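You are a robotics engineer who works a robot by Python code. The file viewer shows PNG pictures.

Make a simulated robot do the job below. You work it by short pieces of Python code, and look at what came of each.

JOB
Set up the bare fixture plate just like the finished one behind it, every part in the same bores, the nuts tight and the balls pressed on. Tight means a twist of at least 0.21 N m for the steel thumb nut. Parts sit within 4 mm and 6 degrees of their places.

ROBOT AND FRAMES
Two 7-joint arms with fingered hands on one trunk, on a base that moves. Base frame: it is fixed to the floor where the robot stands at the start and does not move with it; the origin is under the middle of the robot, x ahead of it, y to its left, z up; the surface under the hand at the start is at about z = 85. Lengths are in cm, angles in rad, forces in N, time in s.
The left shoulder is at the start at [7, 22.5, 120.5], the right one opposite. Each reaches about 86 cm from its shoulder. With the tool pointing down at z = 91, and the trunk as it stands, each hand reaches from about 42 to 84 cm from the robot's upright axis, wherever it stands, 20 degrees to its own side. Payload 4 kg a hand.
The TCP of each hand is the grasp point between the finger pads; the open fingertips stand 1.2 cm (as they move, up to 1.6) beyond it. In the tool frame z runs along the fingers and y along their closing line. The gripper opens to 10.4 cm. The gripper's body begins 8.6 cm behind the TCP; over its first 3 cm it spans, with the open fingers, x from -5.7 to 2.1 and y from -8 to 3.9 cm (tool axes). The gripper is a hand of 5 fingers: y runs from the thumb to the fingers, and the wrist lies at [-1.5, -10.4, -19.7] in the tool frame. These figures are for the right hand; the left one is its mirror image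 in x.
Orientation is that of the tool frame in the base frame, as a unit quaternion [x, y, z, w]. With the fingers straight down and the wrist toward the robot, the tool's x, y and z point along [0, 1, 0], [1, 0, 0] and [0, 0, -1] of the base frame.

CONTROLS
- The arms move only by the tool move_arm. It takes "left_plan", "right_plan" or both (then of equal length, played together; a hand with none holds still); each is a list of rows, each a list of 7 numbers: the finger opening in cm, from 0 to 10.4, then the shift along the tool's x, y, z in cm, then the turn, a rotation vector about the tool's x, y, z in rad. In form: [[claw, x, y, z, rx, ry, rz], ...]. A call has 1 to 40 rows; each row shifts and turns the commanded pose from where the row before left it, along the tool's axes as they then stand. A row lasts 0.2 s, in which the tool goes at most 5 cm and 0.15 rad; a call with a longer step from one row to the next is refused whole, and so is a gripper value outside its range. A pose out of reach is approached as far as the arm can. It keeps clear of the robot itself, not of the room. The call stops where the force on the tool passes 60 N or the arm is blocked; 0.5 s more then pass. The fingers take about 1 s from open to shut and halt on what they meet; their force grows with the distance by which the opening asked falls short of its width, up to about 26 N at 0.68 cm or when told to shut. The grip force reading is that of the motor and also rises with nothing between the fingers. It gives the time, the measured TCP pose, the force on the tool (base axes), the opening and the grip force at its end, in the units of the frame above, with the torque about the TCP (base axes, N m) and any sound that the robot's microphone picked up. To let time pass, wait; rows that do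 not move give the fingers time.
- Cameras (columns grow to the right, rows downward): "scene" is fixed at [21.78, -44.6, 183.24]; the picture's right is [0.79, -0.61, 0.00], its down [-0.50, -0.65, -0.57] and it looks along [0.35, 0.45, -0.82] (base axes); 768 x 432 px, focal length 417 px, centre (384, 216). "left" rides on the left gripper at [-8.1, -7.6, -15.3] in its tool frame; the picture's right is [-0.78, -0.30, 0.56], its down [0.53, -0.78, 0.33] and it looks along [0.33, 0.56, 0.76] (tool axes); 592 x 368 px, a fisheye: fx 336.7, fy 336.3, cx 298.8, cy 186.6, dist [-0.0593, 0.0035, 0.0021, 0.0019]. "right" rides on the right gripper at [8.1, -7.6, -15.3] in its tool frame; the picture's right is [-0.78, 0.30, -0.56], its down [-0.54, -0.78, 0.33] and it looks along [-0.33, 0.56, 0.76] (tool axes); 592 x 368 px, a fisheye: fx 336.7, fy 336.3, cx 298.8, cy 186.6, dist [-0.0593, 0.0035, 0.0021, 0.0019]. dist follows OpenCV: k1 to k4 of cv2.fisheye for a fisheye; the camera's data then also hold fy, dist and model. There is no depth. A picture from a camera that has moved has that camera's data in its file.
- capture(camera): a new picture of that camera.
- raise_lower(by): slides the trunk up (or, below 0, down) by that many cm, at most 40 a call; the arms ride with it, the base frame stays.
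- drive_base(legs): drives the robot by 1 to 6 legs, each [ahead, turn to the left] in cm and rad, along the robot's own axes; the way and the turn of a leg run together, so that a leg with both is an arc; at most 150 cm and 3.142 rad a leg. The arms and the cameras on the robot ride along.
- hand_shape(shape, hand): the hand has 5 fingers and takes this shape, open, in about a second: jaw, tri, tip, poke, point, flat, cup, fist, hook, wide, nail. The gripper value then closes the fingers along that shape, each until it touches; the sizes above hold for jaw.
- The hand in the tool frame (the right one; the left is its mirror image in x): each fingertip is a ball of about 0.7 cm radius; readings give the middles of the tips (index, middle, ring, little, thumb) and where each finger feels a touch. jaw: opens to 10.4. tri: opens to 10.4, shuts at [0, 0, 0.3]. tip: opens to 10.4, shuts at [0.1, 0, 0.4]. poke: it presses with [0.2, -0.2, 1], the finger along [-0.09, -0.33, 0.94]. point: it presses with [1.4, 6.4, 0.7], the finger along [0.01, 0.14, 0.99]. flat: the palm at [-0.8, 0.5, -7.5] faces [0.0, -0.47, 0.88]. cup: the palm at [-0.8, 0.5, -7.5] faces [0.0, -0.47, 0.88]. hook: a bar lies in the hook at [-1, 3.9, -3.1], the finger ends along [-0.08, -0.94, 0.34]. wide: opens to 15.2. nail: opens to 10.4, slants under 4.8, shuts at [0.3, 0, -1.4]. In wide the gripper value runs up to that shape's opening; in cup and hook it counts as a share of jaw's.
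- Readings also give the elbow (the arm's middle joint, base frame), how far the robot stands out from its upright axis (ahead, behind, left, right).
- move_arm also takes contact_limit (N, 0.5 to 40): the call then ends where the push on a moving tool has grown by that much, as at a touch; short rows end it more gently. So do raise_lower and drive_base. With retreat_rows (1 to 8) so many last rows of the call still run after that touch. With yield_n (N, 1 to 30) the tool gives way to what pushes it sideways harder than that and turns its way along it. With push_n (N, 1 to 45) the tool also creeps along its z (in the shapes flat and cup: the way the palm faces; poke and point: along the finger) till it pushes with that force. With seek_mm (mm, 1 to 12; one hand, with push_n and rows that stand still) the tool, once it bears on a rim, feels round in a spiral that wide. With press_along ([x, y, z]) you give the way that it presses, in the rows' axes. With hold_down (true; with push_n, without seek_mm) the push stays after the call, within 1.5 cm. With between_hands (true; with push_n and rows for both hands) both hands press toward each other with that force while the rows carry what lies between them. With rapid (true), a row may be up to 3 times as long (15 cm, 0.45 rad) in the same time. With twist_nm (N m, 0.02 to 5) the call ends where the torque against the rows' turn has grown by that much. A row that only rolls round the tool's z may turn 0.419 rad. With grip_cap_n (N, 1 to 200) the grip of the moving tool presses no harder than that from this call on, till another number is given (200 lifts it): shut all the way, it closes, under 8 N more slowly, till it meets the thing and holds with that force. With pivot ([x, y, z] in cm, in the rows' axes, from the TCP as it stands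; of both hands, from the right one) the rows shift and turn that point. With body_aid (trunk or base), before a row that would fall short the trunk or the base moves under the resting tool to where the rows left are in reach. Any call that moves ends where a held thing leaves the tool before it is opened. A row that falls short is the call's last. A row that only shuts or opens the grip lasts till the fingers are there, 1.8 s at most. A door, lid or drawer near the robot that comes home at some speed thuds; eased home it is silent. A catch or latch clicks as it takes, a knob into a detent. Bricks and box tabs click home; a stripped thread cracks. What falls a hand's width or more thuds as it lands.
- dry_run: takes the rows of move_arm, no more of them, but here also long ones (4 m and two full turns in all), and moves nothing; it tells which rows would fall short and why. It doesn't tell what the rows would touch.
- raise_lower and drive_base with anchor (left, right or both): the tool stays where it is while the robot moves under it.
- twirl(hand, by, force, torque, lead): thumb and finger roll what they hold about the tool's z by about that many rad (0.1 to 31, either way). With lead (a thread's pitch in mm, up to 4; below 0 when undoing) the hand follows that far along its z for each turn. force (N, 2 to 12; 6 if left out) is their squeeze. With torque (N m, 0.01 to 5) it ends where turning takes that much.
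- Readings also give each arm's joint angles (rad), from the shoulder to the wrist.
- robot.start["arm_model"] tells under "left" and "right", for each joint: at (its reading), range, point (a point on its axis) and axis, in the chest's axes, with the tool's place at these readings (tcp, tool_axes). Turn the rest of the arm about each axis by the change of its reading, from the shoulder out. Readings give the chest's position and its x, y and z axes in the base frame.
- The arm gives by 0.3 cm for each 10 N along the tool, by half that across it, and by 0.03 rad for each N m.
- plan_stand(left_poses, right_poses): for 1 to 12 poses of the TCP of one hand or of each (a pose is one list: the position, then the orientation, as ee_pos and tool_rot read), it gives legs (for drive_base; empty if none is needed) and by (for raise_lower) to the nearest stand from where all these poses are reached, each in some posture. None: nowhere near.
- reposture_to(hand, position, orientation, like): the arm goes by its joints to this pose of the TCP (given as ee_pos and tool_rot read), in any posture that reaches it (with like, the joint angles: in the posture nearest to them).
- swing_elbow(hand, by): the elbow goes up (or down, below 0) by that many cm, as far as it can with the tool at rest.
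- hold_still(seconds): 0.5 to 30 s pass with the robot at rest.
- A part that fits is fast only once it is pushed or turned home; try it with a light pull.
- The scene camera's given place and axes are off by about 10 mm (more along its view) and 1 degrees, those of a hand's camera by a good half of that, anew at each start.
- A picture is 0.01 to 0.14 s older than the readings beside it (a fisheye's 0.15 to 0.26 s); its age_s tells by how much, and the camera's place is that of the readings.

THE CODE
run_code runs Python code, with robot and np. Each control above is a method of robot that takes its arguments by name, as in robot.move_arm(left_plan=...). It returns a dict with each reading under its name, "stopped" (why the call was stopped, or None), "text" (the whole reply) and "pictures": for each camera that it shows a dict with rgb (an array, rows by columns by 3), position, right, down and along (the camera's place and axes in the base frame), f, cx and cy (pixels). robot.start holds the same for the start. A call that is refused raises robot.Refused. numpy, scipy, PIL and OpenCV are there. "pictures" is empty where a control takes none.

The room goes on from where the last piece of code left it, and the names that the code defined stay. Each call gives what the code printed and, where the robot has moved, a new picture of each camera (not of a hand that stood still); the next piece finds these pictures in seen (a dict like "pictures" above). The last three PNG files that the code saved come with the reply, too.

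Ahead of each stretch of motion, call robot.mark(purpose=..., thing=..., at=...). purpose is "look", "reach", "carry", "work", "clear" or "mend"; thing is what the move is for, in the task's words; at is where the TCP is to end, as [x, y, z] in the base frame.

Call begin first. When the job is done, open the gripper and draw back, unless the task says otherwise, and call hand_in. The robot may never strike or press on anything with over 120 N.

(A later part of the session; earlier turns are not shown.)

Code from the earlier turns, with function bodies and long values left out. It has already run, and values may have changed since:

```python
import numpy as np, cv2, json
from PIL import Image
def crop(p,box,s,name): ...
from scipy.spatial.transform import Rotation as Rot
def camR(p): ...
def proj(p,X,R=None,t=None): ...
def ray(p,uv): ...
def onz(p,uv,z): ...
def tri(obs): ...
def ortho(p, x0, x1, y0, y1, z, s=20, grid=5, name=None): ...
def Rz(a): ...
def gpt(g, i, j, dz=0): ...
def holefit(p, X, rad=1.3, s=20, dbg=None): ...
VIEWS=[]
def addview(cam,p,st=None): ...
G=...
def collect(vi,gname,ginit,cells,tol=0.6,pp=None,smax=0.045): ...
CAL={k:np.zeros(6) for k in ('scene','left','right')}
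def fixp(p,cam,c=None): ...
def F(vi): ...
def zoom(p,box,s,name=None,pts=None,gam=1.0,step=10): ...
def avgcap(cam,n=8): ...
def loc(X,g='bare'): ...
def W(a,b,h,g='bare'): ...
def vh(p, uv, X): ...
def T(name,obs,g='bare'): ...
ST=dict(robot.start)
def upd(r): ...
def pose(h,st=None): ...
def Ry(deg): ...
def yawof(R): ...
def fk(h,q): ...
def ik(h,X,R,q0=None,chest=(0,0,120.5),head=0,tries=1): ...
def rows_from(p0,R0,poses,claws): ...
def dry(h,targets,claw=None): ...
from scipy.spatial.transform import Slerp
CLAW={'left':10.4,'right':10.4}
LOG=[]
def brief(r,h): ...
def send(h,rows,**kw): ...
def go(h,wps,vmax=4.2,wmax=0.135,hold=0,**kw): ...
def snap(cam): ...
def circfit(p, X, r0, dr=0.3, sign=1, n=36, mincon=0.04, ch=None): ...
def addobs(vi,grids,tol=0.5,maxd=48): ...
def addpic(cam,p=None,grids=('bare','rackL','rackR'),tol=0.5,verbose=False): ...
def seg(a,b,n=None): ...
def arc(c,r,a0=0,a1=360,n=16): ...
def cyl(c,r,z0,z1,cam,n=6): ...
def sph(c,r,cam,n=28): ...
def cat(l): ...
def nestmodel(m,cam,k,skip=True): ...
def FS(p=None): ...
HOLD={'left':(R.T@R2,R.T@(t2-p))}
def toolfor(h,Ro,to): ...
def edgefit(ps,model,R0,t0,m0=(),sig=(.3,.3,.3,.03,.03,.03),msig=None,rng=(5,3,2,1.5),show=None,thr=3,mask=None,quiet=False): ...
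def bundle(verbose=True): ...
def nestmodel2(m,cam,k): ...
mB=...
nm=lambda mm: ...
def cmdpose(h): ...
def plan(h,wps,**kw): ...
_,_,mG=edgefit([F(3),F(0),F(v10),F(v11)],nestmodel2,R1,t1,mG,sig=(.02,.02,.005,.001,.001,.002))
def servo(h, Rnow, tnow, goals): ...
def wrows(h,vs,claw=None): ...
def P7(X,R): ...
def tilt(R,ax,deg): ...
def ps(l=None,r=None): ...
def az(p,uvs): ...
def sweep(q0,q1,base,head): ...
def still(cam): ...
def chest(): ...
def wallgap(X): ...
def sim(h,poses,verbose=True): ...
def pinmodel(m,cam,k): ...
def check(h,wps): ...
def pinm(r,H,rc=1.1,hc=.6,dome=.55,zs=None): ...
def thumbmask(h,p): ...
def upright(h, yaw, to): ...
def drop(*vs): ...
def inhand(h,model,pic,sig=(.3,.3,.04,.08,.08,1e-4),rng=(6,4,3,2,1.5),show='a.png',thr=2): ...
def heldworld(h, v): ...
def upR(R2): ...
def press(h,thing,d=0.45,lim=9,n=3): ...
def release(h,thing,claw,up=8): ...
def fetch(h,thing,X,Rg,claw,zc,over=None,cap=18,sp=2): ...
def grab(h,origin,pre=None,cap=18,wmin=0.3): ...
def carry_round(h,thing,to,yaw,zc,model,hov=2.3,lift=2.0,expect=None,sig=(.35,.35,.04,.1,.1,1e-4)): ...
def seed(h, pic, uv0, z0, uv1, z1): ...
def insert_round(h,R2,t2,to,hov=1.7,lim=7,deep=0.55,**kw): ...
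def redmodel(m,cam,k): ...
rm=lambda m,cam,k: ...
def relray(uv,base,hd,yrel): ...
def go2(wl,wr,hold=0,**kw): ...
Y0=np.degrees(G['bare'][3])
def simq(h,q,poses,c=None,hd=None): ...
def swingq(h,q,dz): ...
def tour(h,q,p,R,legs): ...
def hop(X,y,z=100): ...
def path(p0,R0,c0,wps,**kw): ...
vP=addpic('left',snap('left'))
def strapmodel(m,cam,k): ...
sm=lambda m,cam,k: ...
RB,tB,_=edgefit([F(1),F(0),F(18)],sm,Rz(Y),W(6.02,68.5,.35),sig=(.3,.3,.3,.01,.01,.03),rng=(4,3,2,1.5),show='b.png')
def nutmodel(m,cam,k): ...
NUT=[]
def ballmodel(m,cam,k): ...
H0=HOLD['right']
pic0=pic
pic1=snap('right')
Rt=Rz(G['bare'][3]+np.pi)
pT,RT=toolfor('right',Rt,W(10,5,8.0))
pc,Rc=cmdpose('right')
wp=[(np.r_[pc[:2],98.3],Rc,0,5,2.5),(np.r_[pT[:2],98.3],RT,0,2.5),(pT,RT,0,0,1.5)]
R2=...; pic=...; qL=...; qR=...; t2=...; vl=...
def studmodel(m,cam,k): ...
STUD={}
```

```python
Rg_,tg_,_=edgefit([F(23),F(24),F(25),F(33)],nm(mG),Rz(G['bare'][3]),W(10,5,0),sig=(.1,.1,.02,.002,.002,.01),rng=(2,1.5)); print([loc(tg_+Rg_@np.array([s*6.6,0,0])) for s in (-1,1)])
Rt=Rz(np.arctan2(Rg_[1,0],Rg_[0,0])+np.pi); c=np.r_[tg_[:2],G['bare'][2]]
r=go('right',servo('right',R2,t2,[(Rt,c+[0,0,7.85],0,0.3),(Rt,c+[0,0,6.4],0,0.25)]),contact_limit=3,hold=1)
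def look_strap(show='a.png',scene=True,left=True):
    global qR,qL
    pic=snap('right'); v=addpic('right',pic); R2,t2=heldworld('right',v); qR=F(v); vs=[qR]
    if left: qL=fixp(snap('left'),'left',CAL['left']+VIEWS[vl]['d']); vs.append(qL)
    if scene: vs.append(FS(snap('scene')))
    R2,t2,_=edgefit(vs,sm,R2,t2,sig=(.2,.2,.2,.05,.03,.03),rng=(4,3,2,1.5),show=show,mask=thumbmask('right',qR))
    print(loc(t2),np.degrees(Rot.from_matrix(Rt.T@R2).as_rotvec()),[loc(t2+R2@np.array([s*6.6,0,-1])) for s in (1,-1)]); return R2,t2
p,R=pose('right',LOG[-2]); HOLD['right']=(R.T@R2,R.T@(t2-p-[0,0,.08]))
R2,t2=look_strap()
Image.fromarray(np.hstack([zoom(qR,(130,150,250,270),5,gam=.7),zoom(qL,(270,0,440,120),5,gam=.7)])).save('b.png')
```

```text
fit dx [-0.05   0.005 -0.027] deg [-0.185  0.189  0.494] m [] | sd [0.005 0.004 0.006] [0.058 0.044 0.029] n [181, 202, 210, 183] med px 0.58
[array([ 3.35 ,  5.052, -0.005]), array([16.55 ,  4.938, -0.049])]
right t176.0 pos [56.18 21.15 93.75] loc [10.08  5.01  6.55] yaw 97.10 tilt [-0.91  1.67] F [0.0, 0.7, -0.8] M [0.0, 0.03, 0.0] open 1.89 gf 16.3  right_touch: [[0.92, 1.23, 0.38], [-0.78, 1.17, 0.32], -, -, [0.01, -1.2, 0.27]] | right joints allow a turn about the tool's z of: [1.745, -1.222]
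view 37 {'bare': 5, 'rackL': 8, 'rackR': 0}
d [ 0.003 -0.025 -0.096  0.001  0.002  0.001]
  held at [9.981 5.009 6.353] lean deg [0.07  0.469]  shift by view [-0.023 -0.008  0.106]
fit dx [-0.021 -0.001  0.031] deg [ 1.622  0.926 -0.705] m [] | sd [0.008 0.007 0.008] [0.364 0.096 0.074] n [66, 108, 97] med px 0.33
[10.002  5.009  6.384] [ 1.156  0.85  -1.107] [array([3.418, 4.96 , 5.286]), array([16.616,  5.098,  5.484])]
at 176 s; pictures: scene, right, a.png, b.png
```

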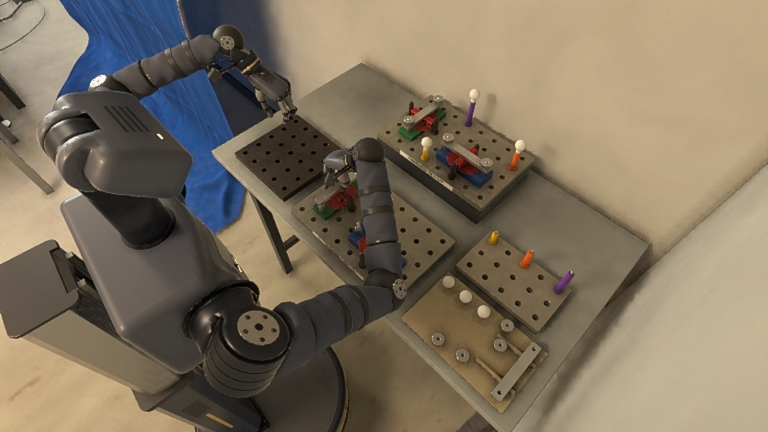

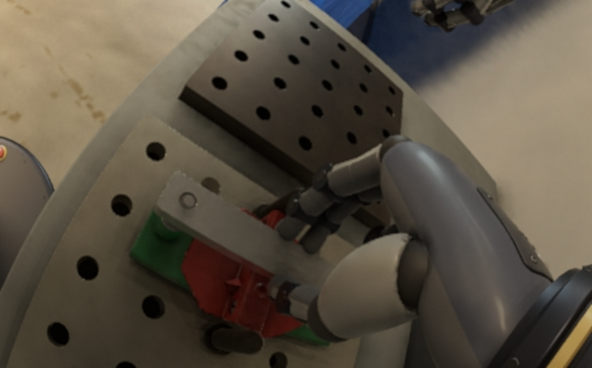

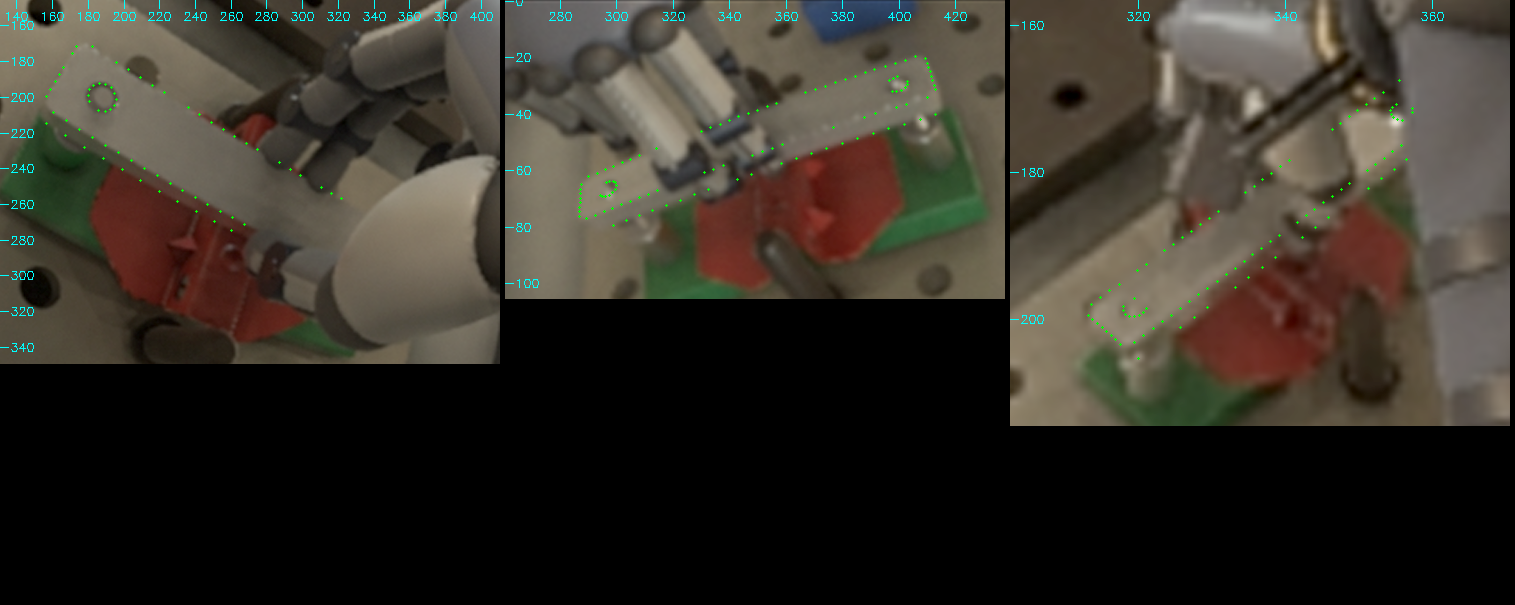

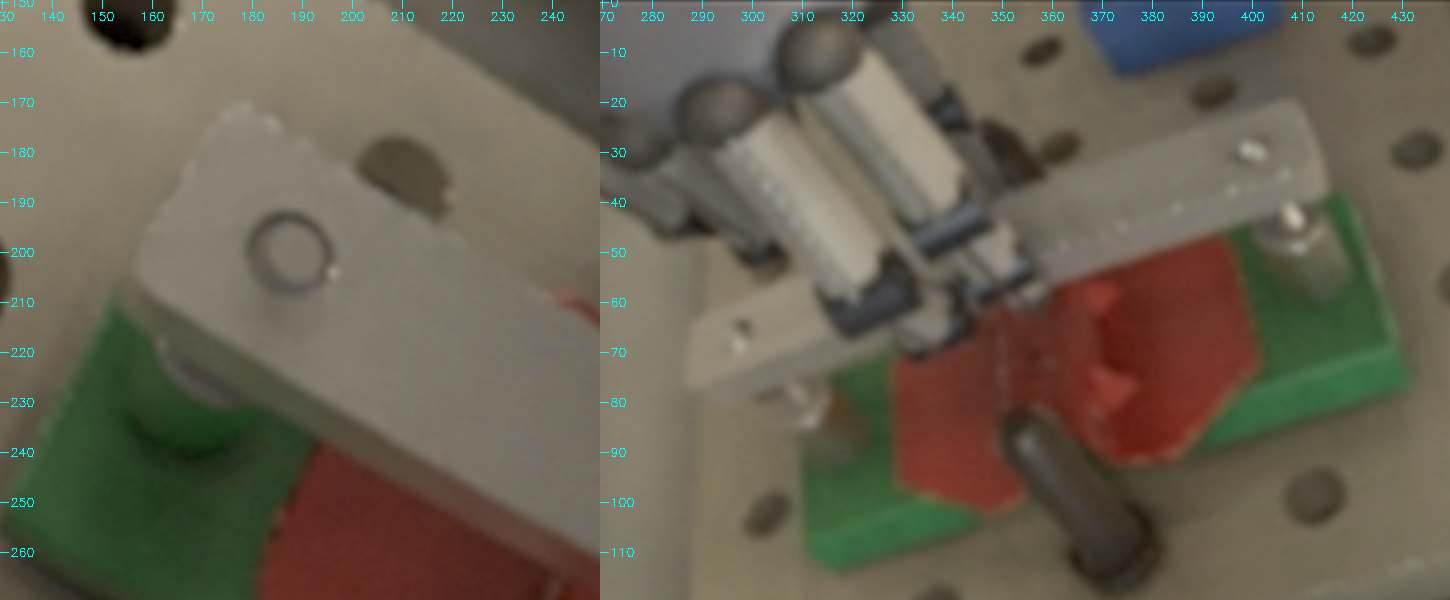

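```python
r=send('right',wrows('right',[[0,0,-0.3]]*7),contact_limit=5)
print(loc(pose('right')[0])[2]-0.35)
if loc(pose('right')[0])[2]<5.3:
    release('right','strap',3.3)
    qL=fixp(snap('left'),'left',CAL['left']+VIEWS[vl]['d'])
    Ra,ta,_=edgefit([qL,fixp(snap('right'),'right')],sm,Rt,c+[0,0,4.6],sig=(.1,.1,.2,.02,.02,.02),rng=(3,2,1.5),show='a.png'); print(loc(ta))
```

```text
right t178.0 pos [56.22 21.3  92.18] loc [10.13  4.87  4.98] yaw 97.10 tilt [-0.79  1.67] F [0.5, 0.8, 0.5] M [-0.05, -0.02, 0.04] open 1.84 gf 16.0 STOPPED: stopped in row 7 (right hand): the force on the tool changed by as much as was asked; the commanded pose now lies on the row's line, as far along as the tool got right_touch: [[0.82, 1.12, 0.4], [-0.8, 1.15, 0.33], -, -, [-0.02, -1.31, 0.28]] | right joints allow a turn about the tool's z of: [1.745, -1.222] | stopped in row 7 (right hand): the force on the tool changed by as much as was asked; the commanded pose now lies on the row's line, as far along as the tool got
4.633616174104454
right t179.5 pos [56.21 21.28 92.17] loc [10.12  4.89  4.97] yaw 97.10 tilt [-0.91  1.67] F [0.1, 0.9, 0.7] M [0.02, -0.03, 0.02] open 3.52 gf 0.0  right joints allow a turn about the tool's z of: [1.745, -1.222]
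fit dx [-0.091  0.092  0.058] deg [ 0.78   0.156 -0.474] m [] | sd [0.008 0.005 0.008] [0.329 0.101 0.067] n [93, 78] med px 0.25
[10.038  5.093  4.66 ]
at 180 s; pictures: scene, right, a.png
```

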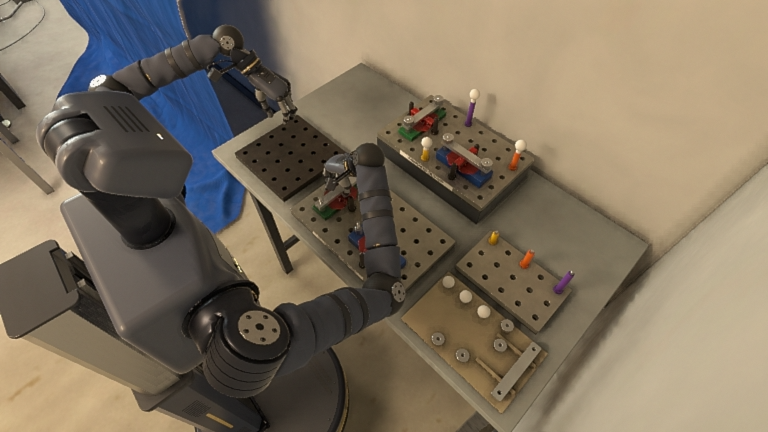

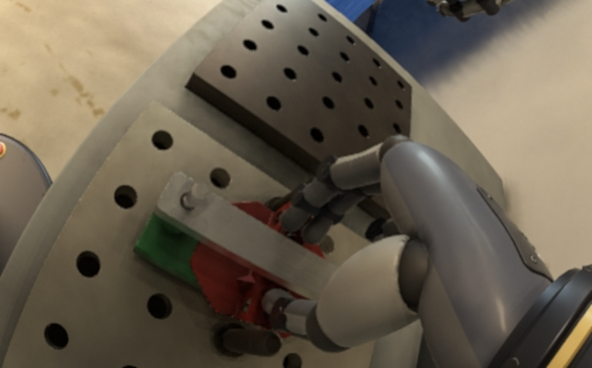

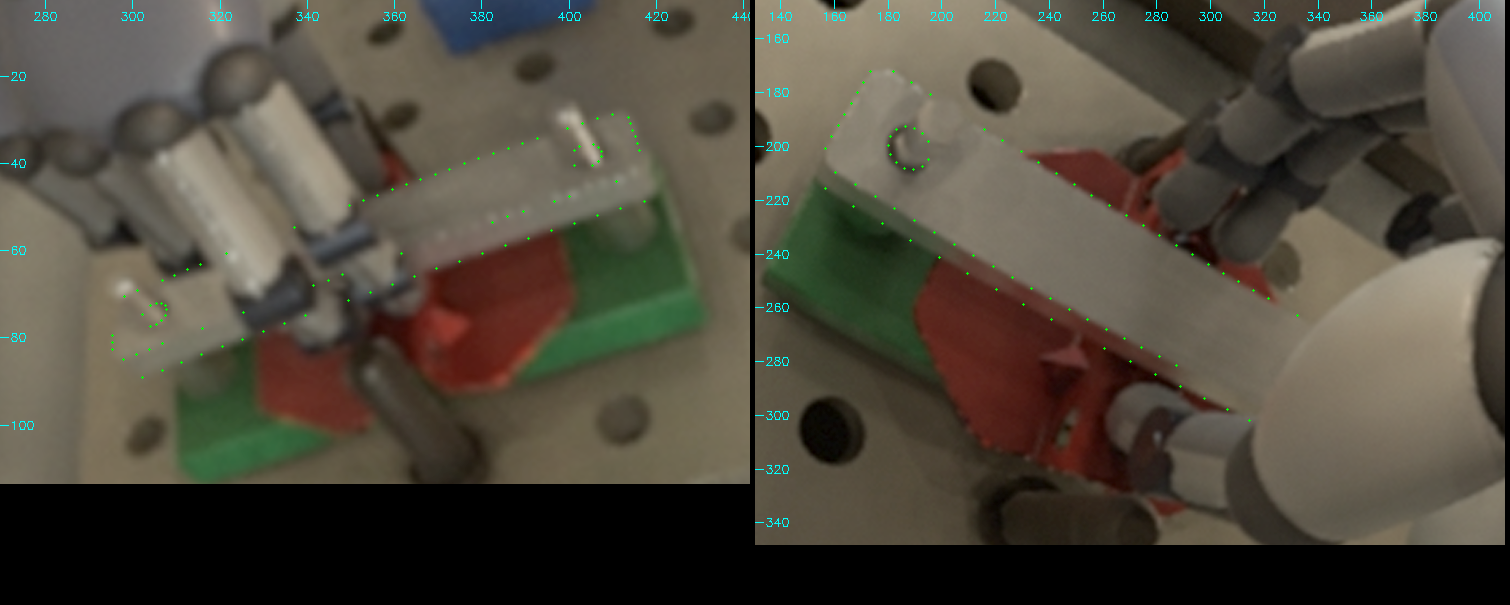

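```python
yB=np.degrees(np.arctan2(RB[1,0],RB[0,0]))-90; RG=tilt(Ry(yB),0,-1.5); X=tB+[0,0,-0.05]+RG@np.array([0.03,0.05,0])
pc,Rc=cmdpose('right')
for zc,zb in ((98,95),(97.5,93)):
    wp=[(np.r_[pc[:2],zc],Rc,3.5,3),(np.r_[W(9,36,0)[:2],zc],Ry(20),3.5,8),(np.r_[X[:2]+[0,2],zb],Ry(-72),3.7,3),(X+[0,0,1.8],RG,3.7,0,2)]
    check('right',wp)
    print(dry('right',[w[:2] for w in wp]+[(X,RG),(X+[0,0,4],RG),(np.r_[W(8,52,0)[:2],97],Ry(-25)),(W(5,25,11),Ry(Y0)),(W(5,25,6),Ry(Y0))]).split('\n')[0])
def postures(h,X,R,q0):
    e,q=ik(h,X,R,q0,chest=chest()[0],head=chest()[1]); out=[]
    for dz in (-10,-6,-3,0,3,6,10,16):
        q2=swingq(h,q,dz); el=Rz(chest()[1])@fk(h,q2)[2][3]+chest()[0]; print(dz,q2.round(2),el.round(0),'gap %.1f'%wallgap(el))
postures('right',X,RG,[.6,1,-.5,1.8,.4,-1.8,1.6])
postures('right',W(5,25,9.5),Ry(Y0),[.9,.5,-1,2.3,.6,-1.9,1.1])
```

```text
end q [ 0.4   0.84 -0.24  1.73  0.21 -1.94  1.52] elbow [ 28.7 -39.8 100.3] min wall gap elbow 15.6 wrist 21.2 err 0.16
29 rows: every row is in reach
every row is in reach
end q [ 0.4   0.83 -0.23  1.73  0.2  -1.94  1.51] elbow [ 28.7 -39.6 100. ] min wall gap elbow 15.9 wrist 21.2 err 0.00
29 rows: every row is in reach
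every row is in reach
-10 [ 0.34  0.54  0.04  1.71 -0.15 -1.9   1.22] [ 29. -33.  94.] gap 23.8
-6 [ 0.35  0.76 -0.17  1.71  0.12 -1.91  1.46] [ 28. -38.  98.] gap 18.6
-3 [ 0.4   0.89 -0.33  1.71  0.27 -1.88  1.6 ] [ 28. -41. 101.] gap 16.0
0 [ 0.48  0.99 -0.5   1.71  0.4  -1.84  1.72] [ 29. -43. 104.] gap 14.1
3 [ 0.6   1.08 -0.7   1.71  0.52 -1.79  1.83] [ 29. -44. 107.] gap 12.6
6 [ 0.77  1.15 -0.95  1.71  0.63 -1.73  1.92] [ 30. -45. 110.] gap 11.6
10 [ 1.09  1.2  -1.38  1.71  0.76 -1.64  2.03] [ 31. -46. 114.] gap 10.9
16 [ 1.64  1.17 -2.08  1.71  0.94 -1.48  2.18] [ 33. -45. 120.] gap 11.0
-10 [ 0.54  0.25 -0.67  2.31  0.2  -2.    0.72] [ 35. -22.  93.] gap 33.2
-6 [ 0.66  0.35 -0.79  2.3   0.32 -2.    0.89] [ 38. -25.  96.] gap 30.2
-3 [ 0.77  0.43 -0.9   2.3   0.43 -1.95  1.03] [ 40. -28.  99.] gap 27.4
0 [ 0.88  0.5  -1.01  2.3   0.52 -1.89  1.15] [ 41. -30. 102.] gap 25.3
3 [ 0.99  0.56 -1.13  2.3   0.6  -1.83  1.25] [ 43. -31. 105.] gap 23.7
6 [ 1.11  0.6  -1.24  2.3   0.66 -1.76  1.35] [ 44. -32. 108.] gap 22.6
10 [ 1.26  0.63 -1.4   2.3   0.73 -1.67  1.45] [ 45. -33. 112.] gap 21.7
16 [ 1.5   0.64 -1.64  2.3   0.81 -1.53  1.6 ] [ 46. -33. 118.] gap 21.4
at 180 s; pictures: scene
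```

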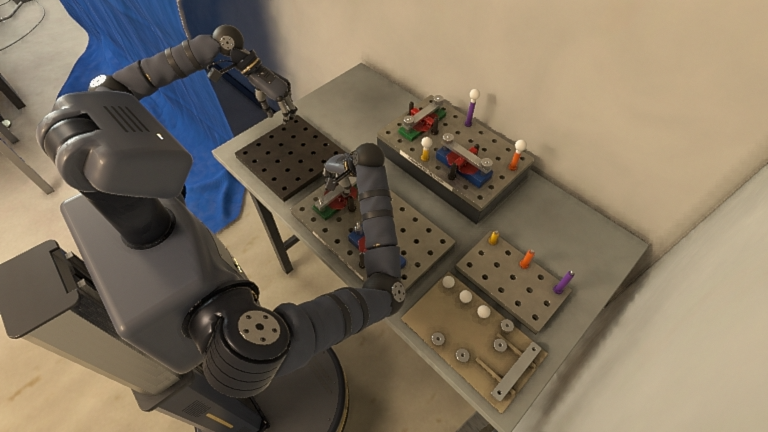

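```python
robot.mark(purpose='reach',thing='strap',at=X.tolist())
r=go('right',wp,hold=1); print(ST['right_elbow'],wallgap(ST['right_elbow']))
pic=snap('right'); q=fixp(pic,'right')
RB2=Rz(np.radians(yB+90))
a,b,_=edgefit([q],sm,RB2,tB,sig=(.3,.3,.02,.002,.002,.03),rng=(5,3,2,1.5),show='a.png',mask=thumbmask('right',q)); p,R=pose('right'); print(R.T@(b-p),np.degrees(Rot.from_matrix(R.T@a@np.diag([1,-1,-1])).as_rotvec()))
```

```text
right t185.8 pos [ 60.53 -42.54  89.12] loc [ 6.16 68.73  1.92] yaw -82.55 tilt [ 0.33 -1.47] F [-0.1, -0.3, -0.2] M [-0.03, 0.03, -0.02] open 3.72 gf 0.0  right joints allow a turn about the tool's z of: [0.175, -4.363]
[28.65, -38.83, 99.24] 17.869995
fit dx [-0.093  0.009 -0.015] deg [ 0.011  0.037 -0.63 ] m [] | sd [0.008 0.011 0.019] [0.112 0.113 0.092] n [79] med px 0.26
[-0.27  -0.242  1.563] [ 1.511 -0.177  0.622]
at 186 s; pictures: scene, right, a.png
```

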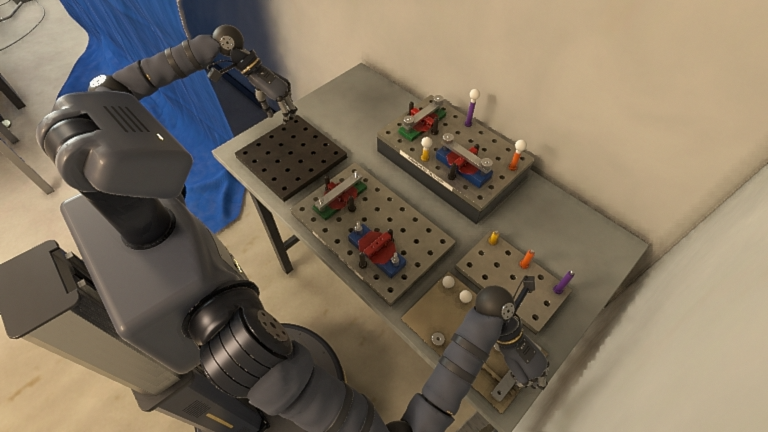

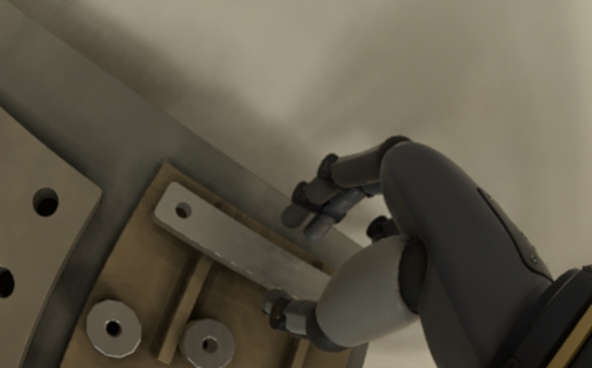

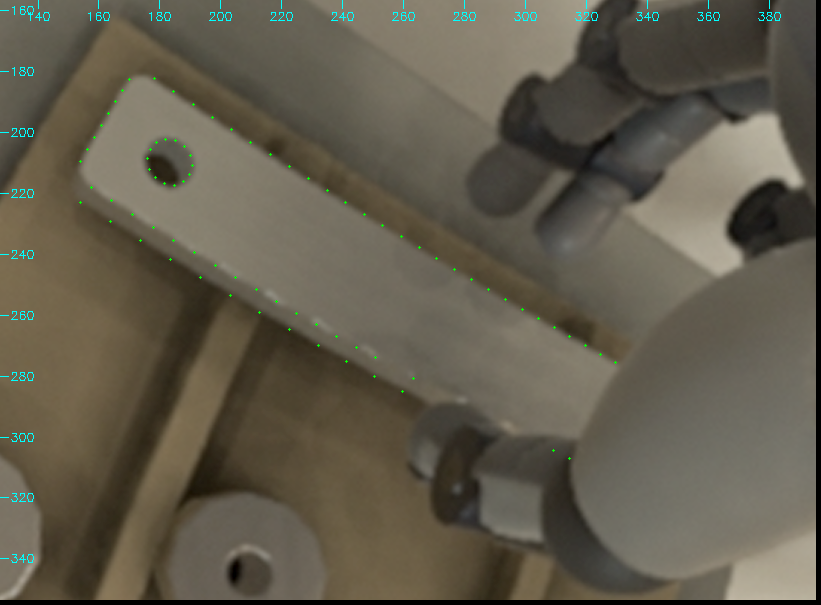

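```python
r=send('right',[[3.7,-0.15,-0.12,0.45,0,0,0.005],[3.7,-0.1,-0.08,0.65,0,0,0.005],[3.5,0,0,0.4,0,0,0],[0,0,0,0,0,0,0],[0,0,0,0,0,0,0]],grip_cap_n=14)
p,R=pose('right'); HOLD['right']=(R.T@a,R.T@(b-p)); print(HOLD['right'][1])
pic=snap('right'); inhand('right',sm,pic,sig=(.2,.2,.02,.01,.005,.03),rng=(4,3,2,1.5),thr=3,show=None)
Rb_,tb_,_=edgefit([F(25),F(27),F(31),F(32),F(34)],nm(mB),Rz(G['bare'][3]+np.pi/2),W(5,25,0),sig=(.1,.1,.02,.002,.002,.01),rng=(2,1.5),show='b.png'); print([loc(tb_+Rb_@np.array([s*6.6,0,0])) for s in (-1,1)])
robot.mark(purpose='carry',thing='strap',at=W(5,25,6).tolist())
Rt=Rz(G['bare'][3]+np.pi/2); pT,RT=toolfor('right',Rt,W(5,25,9.2)); print(yawof(RT),RT[:,2])
pc,Rc=cmdpose('right')
wp=[(pc+[0,0,1.2],Rc,0,0,0.8),(pc+[0,1,5.5],Rc,0,3,2.5),(np.r_[W(8,50,0)[:2],97.3],Slerp([0,1],Rot.from_matrix([Rc,RT]))(.65).as_matrix(),0,6),(np.r_[pT[:2],97.6],RT,0,1.5),(pT,RT,0,0,1.0)]
if ST['right_opening']>1.5 and check('right',wp):
    r=go('right',wp,vmax=3.6,wmax=.11,hold=1)
    inhand('right',sm,snap('right'),sig=(.2,.2,.03,.02,.02,.03),rng=(5,3,2,1.5),thr=3,show=None)
    R2,t2=look_strap(left=False,scene=False)
```

```text
right t188.0 pos [ 60.2  -42.49  87.76] loc [ 5.84 68.64  0.56] yaw -82.89 tilt [ 0.21 -1.59] F [0.0, -0.1, 0.5] M [0.01, -0.01, -0.01] open 2.05 gf 13.8  right_touch: [[0.87, 1.13, 0.41], [-0.94, 1.12, 0.25], -, -, [0.05, -1.32, 0.31]] | right joints allow a turn about the tool's z of: [0.175, -4.363]
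[ 0.054 -0.115  0.207]
fit dx [-0.008 -0.021 -0.014] deg [ 0.18   0.244 -0.252] m [] | sd [0.008 0.012 0.019] [0.386 0.265 0.156] n [72] med px 0.37
  in tool [ 0.046 -0.094  0.222] axis deg [0.295 1.801]
fit dx [-0.005 -0.006 -0.06 ] deg [-0.024 -0.119  0.408] m [] | sd [0.006 0.005 0.007] [0.051 0.052 0.029] n [132, 129, 118, 88, 113] med px 0.52
[array([ 5.053, 31.605, -0.074]), array([ 4.959, 18.405, -0.046])]
7.9469770757413105 [ 0.03   0.009 -0.999]
end q [ 0.7   0.4  -0.84  2.32  0.35 -1.94  0.95] elbow [ 38.6 -26.9  97.3] min wall gap elbow 16.5 wrist 21.4 err 2.39
20 rows: every row is in reach
right t193.1 pos [53.74  0.83 96.63] loc [ 5.03 24.85  9.43] yaw 7.86 tilt [1.67 0.52] F [0.0, 0.3, -0.8] M [0.0, 0.02, 0.01] open 1.92 gf 14.7  right_touch: [[0.91, 1.07, 0.52], [-0.99, 1.11, 0.38], -, -, [0.01, -1.3, 0.29]] | right joints allow a turn about the tool's z of: [0.175, -4.363]
fit dx [-0.166  0.147 -0.027] deg [ 0.967  1.266 -0.672] m [] | sd [0.007 0.016 0.028] [0.449 0.57  0.287] n [69] med px 0.25
  in tool [-0.119 -0.243  0.243] axis deg [1.545 2.786]
view 38 {'bare': 17, 'rackL': 0, 'rackR': 0}
d [ 0.005 -0.078 -0.03   0.002  0.     0.002]
  held at [ 4.876 24.904  9.242] lean deg [ 0.92  -1.196]  shift by view [0.069 0.076 0.061]
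fit dx [ 0.01  -0.06  -0.126] deg [-0.396 -0.173  0.029] m [] | sd [0.007 0.04  0.082] [0.496 0.795 0.393] n [67] med px 0.16
[ 4.934 24.897  9.115] [ 0.515  1.032 -0.733] [array([ 5.009, 18.316,  7.996]), array([ 4.84 , 31.513,  8.235])]
at 193 s; pictures: scene, right, b.png, a.png
```

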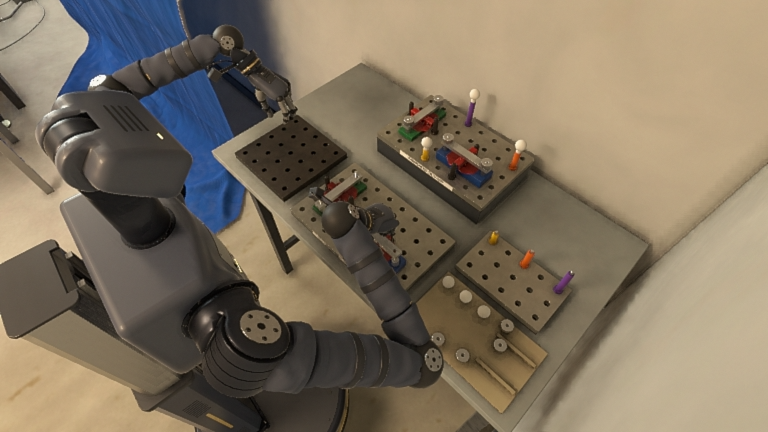

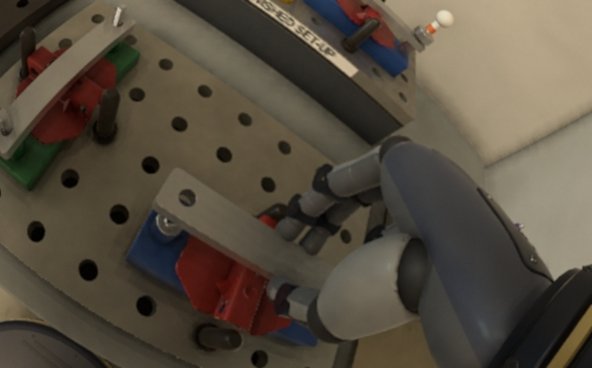

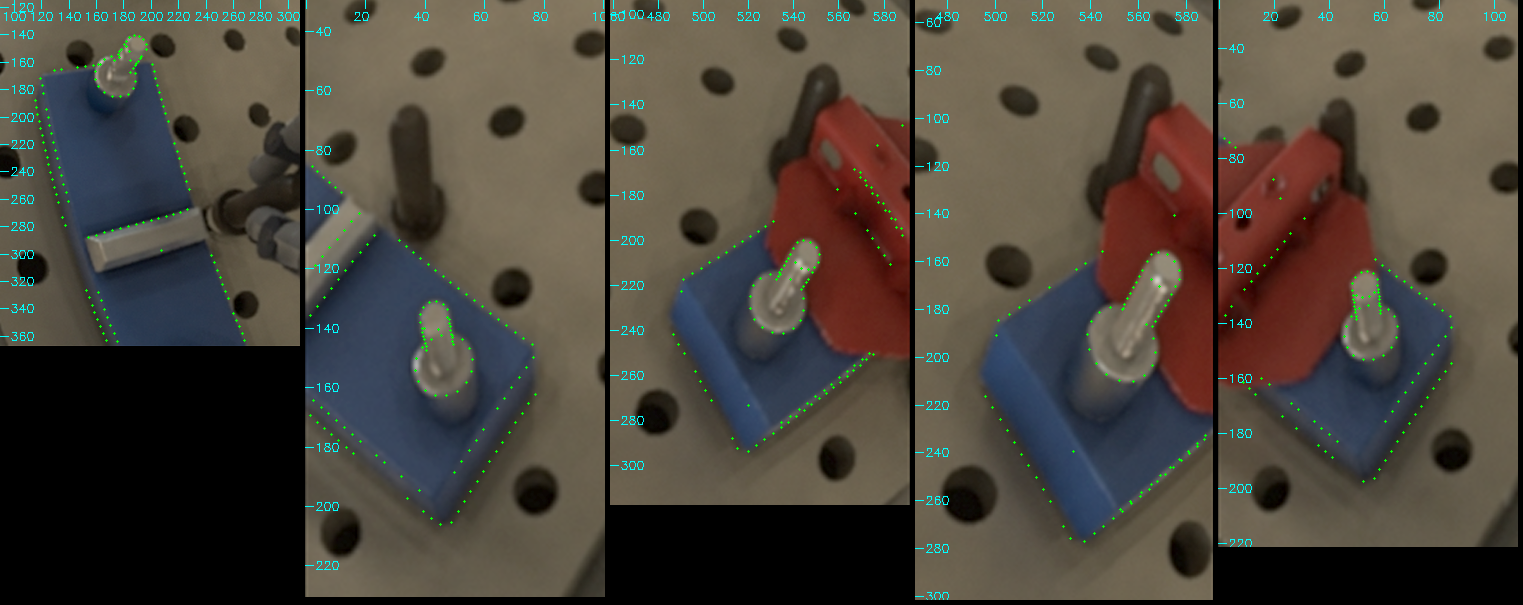

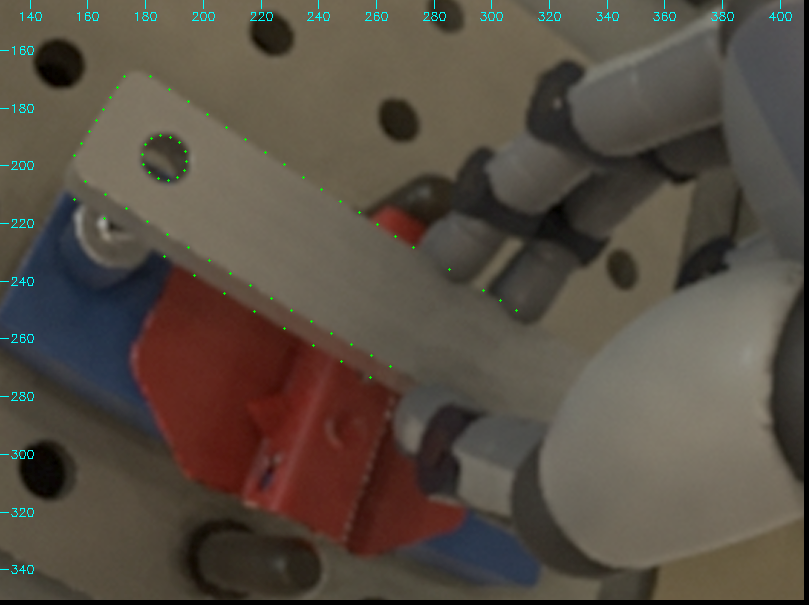

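```python
qS=FS(snap('scene')); uvm=thumbmask('right',qR)
R2,t2,_=edgefit([qR,qS],sm,R2,t2,sig=(.15,.15,.15,.03,.02,.02),rng=(3,2,1.5),show='b.png',mask=lambda k,uv:uvm(k,uv) if k==0 else (uv[:,0]>391.5))
print(loc(t2),np.degrees(Rot.from_matrix(Rt.T@R2).as_rotvec()),[loc(t2+R2@np.array([s*6.6,0,-1])) for s in (1,-1)])
Rt=Rz(np.arctan2(Rb_[1,0],Rb_[0,0])); c=np.r_[tb_[:2],G['bare'][2]]
r=go('right',servo('right',R2,t2,[(Rt,c+[0,0,9.0],0,0.25),(Rt,c+[0,0,7.8],0,0.25),(Rt,c+[0,0,5.6],0,0.4)]),contact_limit=4)
print('strap top',loc(pose('right')[0])[2]-0.23)
zoom(snap('right'),(130,150,350,350),4,'a.png',gam=.7,step=20)
```

```text
fit dx [-0.001 -0.017 -0.052] deg [-0.073 -0.384  0.099] m [] | sd [0.007 0.025 0.052] [0.476 0.467 0.237] n [66, 33] med px 0.22
[ 4.95  24.899  9.063] [ 0.44   0.648 -0.635] [array([ 5.016, 18.311,  7.988]), array([ 4.869, 31.509,  8.138])]
right t196.7 pos [53.95  0.58 93.4 ] loc [ 5.21 25.13  6.2 ] yaw 8.91 tilt [1.86 1.12] F [-0.3, -0.4, 0.5] M [0.01, 0.03, -0.01] open 1.89 gf 13.5 STOPPED: stopped in row 14 (right hand): the force on the tool changed by as much as was asked; the commanded pose now lies on the row's line, as far along as the tool got right_touch: [[0.88, 1.18, 0.34], [-0.82, 1.11, 0.38], -, -, [-0.05, -1.44, 0.4]] | right joints allow a turn about the tool's z of: [0.349, -4.363] | stopped in row 14 (right hand): the force on the tool changed by as much as was asked; the commanded pose now lies on the row's line, as far along as the tool got
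strap top 5.972316272863939
at 197 s; pictures: scene, right, b.png, a.png
```

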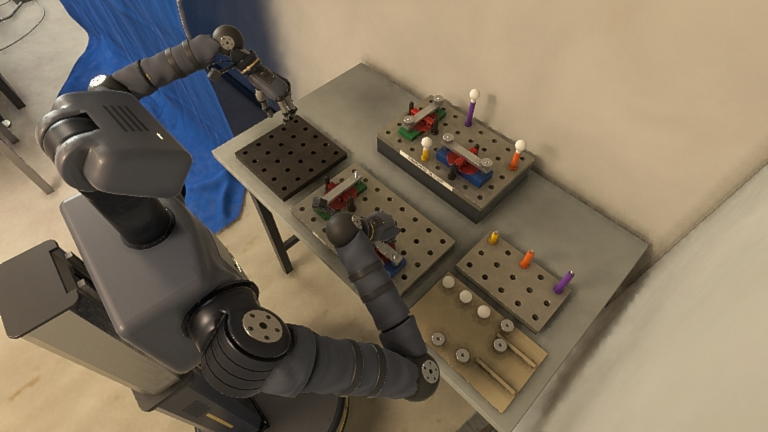

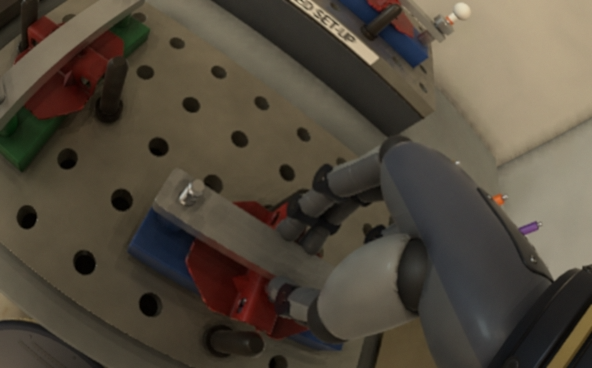

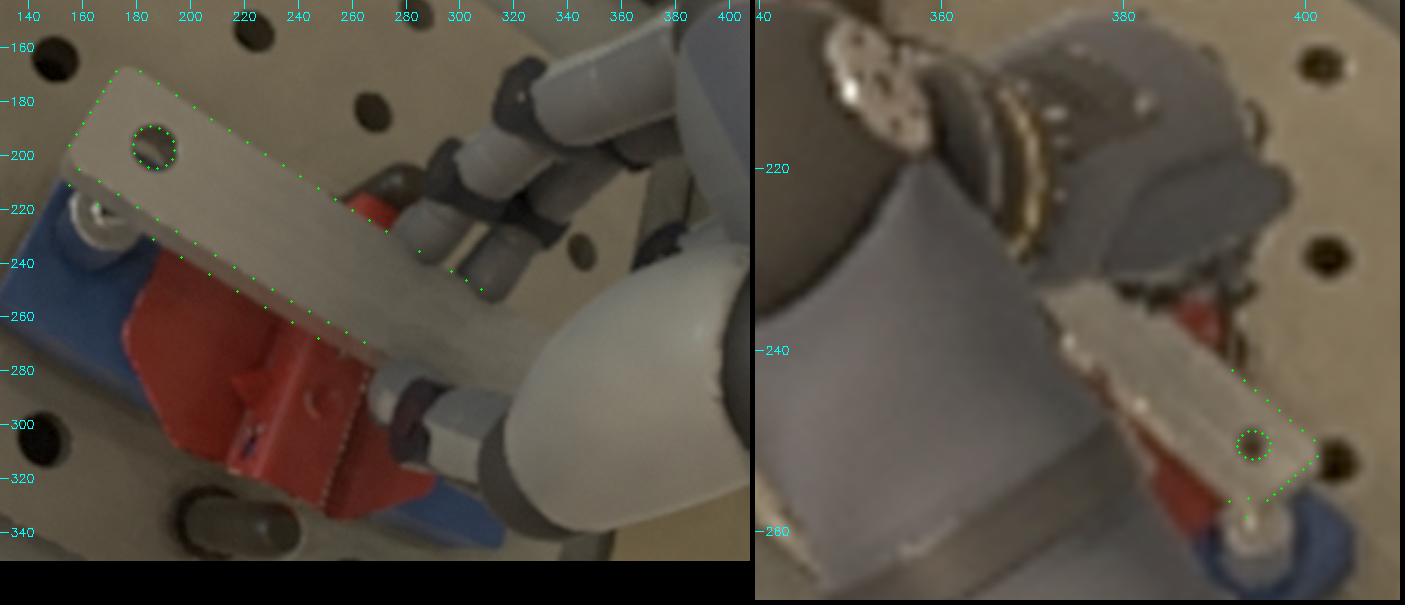

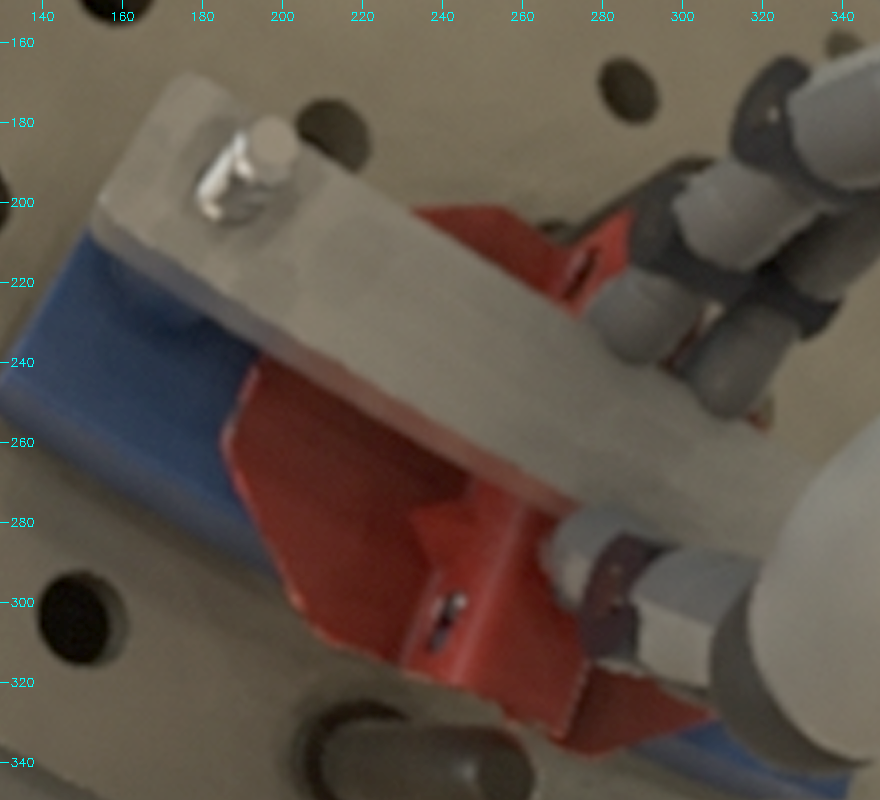

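```python
release('right','strap',3.3)
X=NUT[0]+[0,0,-0.2]; robot.mark(purpose='reach',thing='thumb nut',at=X.tolist())
pc,Rc=cmdpose('right')
wp=[(np.r_[pc[:2],97.6],Rc,4,2.5),(np.r_[W(2,42,0)[:2],97.4],Ry(12),8,5),(X+[0,0,6.5],Ry(15),10.4)]
if check('right',wp):
    r=go('right',wp); print(ST['right_elbow'],wallgap(ST['right_elbow']))
    r=upd(robot.hand_shape(shape='tip',hand='right')); CLAW['right']=min(ST['right_opening'],10.4); print(ST['right_fingertips'])
    r=go('right',[(X+[0,0,5],Ry(15),5.5,1,1),(X+[0,0,1.6],Ry(15),4.4,0,1)],hold=1); print(ST['right_fingertips'])
    pic=snap('right'); q=fixp(pic,'right')
    def nutm(m,cam,k):
        d=np.degrees(np.arctan2(cam[1],cam[0])); return cat([arc([0,0,0],1.5,n=36),arc([0,0,0],.4,n=14)])
    a,b,_=edgefit([q],nutm,np.eye(3),NUT[0],sig=(.3,.3,.02,.002,.002,1e-4),rng=(5,3,2,1.5),show='a.png',mask=thumbmask('right',q)); p,R=pose('right'); print(R.T@(b-p))
```

```text
right t198.2 pos [53.98  0.58 93.45] loc [ 5.24 25.13  6.25] yaw 8.83 tilt [1.95 1.05] F [0.8, 0.1, 1.9] M [-0.01, 0.06, -0.01] open 3.37 gf 0.0  right_touch: [-, -, -, -, [0.41, -2.99, 1.21]] | right joints allow a turn about the tool's z of: [0.349, -4.363]
end q [ 0.31  1.7  -0.67  2.32  0.96 -0.69  0.76] elbow [ 18.8 -48.8 123.8] min wall gap elbow 9.0 wrist 24.5 err 0.00
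10 rows: every row is in reach
at 198 s; pictures: scene, right
```

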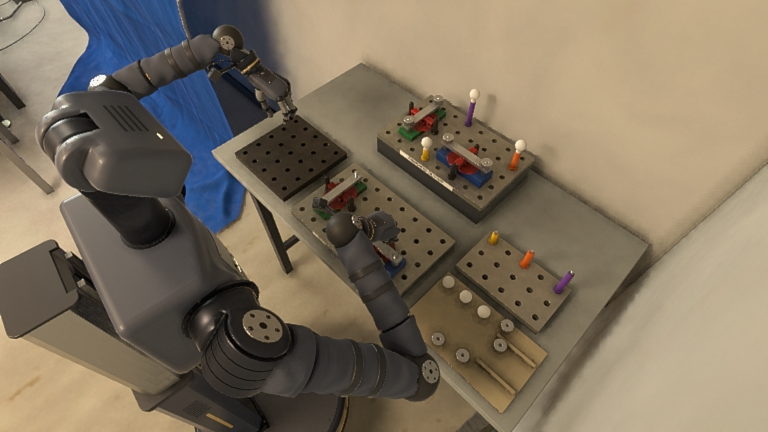

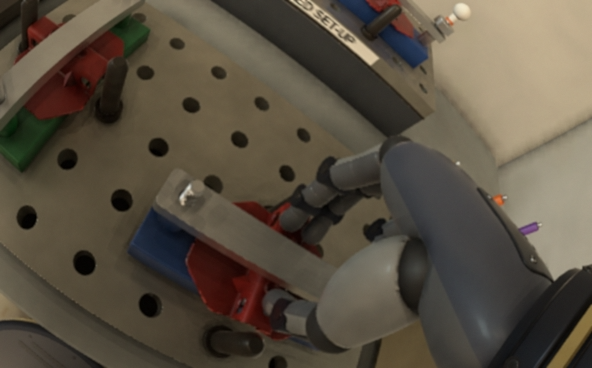

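```python
print(ST['right_joint angles'],ST['right_elbow'])
pc,Rc=cmdpose('right'); M=np.r_[W(3,37,0)[:2],97.6]
wp1=[(np.r_[pc[:2],97.6],Rc,4,2.5),(M,Ry(25),8)]
o=sim('right',path(pc,Rc,3,wp1)[0])
for dz in (-8,-12,-15):
    q2=swingq('right',o[-1][0],dz); print(dz,q2.round(2))
    tour('right',q2,M,Ry(25),[('nut0',[(X+[0,0,6],Ry(15),3),(X,Ry(15),3),(X+[0,0,9],Ry(15),3,0)]),('gf',hop(W(16.6,5,6.4),75,98)),('nut1',hop(NUT[1],10,96)),('gn',hop(W(3.4,5,6.4),75,98)),('nut2',hop(NUT[2],-60,95)),('bl',hop(W(5,18.4,7.6),50,98)),('nut3',hop(NUT[3],-45,95)),('br',hop(W(5,31.6,7.6),40,98))])
```

```text
[0.785, 0.552, -1.051, 2.295, 0.407, -1.754, 1.121] [39.06, -30.92, 100.28]
end q [ 0.71  1.05 -0.73  2.39  0.92 -1.38  0.69] elbow [ 30.7 -43.6 108.2] min wall gap elbow 12.9 wrist 37.2 err 0.00
-8 [ 0.46  0.8  -0.38  2.39  0.84 -1.62  0.49]
nut0     [-0.3   1.14  0.34  2.34  1.05 -1.26  0.36] elbow [ 16. -46. 107.] gap 12.2 wrist 24.5 margin 0.12 err 0.00
gf       [ 1.08 -0.01 -0.94  1.37  1.03 -1.37 -0.2 ] elbow [ 47. -13. 106.] gap 10.9 wrist 25.4 margin 0.16 err 0.00
nut1     [ 0.13  1.92 -0.54  2.19  1.2  -0.47  0.67] elbow [ 19. -47. 131.] gap 9.1 wrist 19.0 margin 0.26 err 0.03
gn       [ 0.99  0.13 -1.08  1.9   0.95 -1.46  0.19] elbow [ 45. -17. 103.] gap 9.2 wrist 19.9 margin 0.13 err 0.00
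nut2     [ 0.58  1.02 -0.48  1.92  0.51 -1.85  1.45] elbow [ 29. -43. 106.] gap 13.4 wrist 25.3 margin 0.13 err 0.00
bl       [ 0.89  0.45 -0.94  2.17  0.85 -1.55  0.48] elbow [ 42. -28. 102.] gap 13.4 wrist 26.1 margin 0.16 err 0.00
nut3     [ 0.68  0.96 -0.55  1.81  0.52 -1.69  1.21] elbow [ 32. -42. 106.] gap 14.4 wrist 25.3 margin 0.26 err 0.00
br       [ 0.75  0.83 -0.72  2.28  0.98 -1.44  0.43] elbow [ 35. -39. 105.] gap 13.6 wrist 25.7 margin 0.24 err 0.00
-12 [ 0.38  0.63 -0.24  2.39  0.76 -1.76  0.36]
nut0     [-0.11  0.85  0.34  2.34  0.97 -1.53  0.18] elbow [ 18. -41.  99.] gap 17.1 wrist 24.5 margin 0.12 err 0.00
gf       [ 1.   -0.07 -0.82  1.37  0.92 -1.45 -0.26] elbow [ 46. -11. 104.] gap 16.7 wrist 25.4 margin 0.16 err 0.00
nut1     [-0.22  0.98  0.44  2.19  1.06 -1.39  0.16] elbow [ 16. -44. 103.] gap 14.0 wrist 19.0 margin 0.26 err 0.00
gn       [ 0.87  0.05 -0.96  1.9   0.86 -1.57  0.1 ] elbow [ 43. -15. 100.] gap 13.6 wrist 19.9 margin 0.13 err 0.00
nut2     [ 0.46  0.82 -0.22  1.92  0.3  -1.94  1.23] elbow [ 30. -39. 101.] gap 17.1 wrist 25.3 margin 0.05 err 0.00
bl       [ 0.77  0.36 -0.8   2.17  0.77 -1.67  0.37] elbow [ 40. -25.  99.] gap 17.1 wrist 26.1 margin 0.07 err 0.00
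nut3     [ 0.56  0.8  -0.31  1.81  0.36 -1.77  1.04] elbow [ 32. -39. 102.] gap 17.6 wrist 25.3 margin 0.23 err 0.00
br       [ 0.61  0.69 -0.53  2.28  0.92 -1.59  0.32] elbow [ 34. -36. 100.] gap 17.0 wrist 25.7 margin 0.24 err 0.00
-15 [ 0.34  0.46 -0.14  2.39  0.67 -1.88  0.22]
nut0     [-0.    0.64  0.38  2.34  0.88 -1.72  0.04] elbow [ 20. -36.  94.] gap 21.7 wrist 24.5 margin 0.12 err 0.00
gf       [ 0.94 -0.13 -0.71  1.37  0.82 -1.52 -0.32] elbow [ 44. -10. 103.] gap 21.7 wrist 25.4 margin 0.16 err 0.00
nut1     [-0.04  0.75  0.46  2.19  0.94 -1.62  0.02] elbow [ 19. -39.  97.] gap 19.0 wrist 19.0 margin 0.26 err 0.00
gn       [ 0.77 -0.03 -0.85  1.9   0.77 -1.67  0.01] elbow [ 41. -13.  98.] gap 19.0 wrist 19.9 margin 0.13 err 0.00
nut2     [ 0.42  0.63 -0.05  1.92  0.08 -1.98  1.01] elbow [ 31. -35.  97.] gap 21.5 wrist 25.3 margin 0.01 err 0.00
bl       [ 0.66  0.24 -0.67  2.17  0.67 -1.78  0.24] elbow [ 38. -22.  96.] gap 21.6 wrist 26.1 margin 0.03 err 0.00
nut3     [ 0.51  0.62 -0.12  1.81  0.18 -1.82  0.85] elbow [ 33. -35.  98.] gap 21.6 wrist 25.3 margin 0.18 err 0.00
br       [ 0.52  0.52 -0.37  2.28  0.83 -1.74  0.2 ] elbow [ 34. -31.  96.] gap 21.5 wrist 25.7 margin 0.19 err 0.00
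at 198 s; pictures: scene
```

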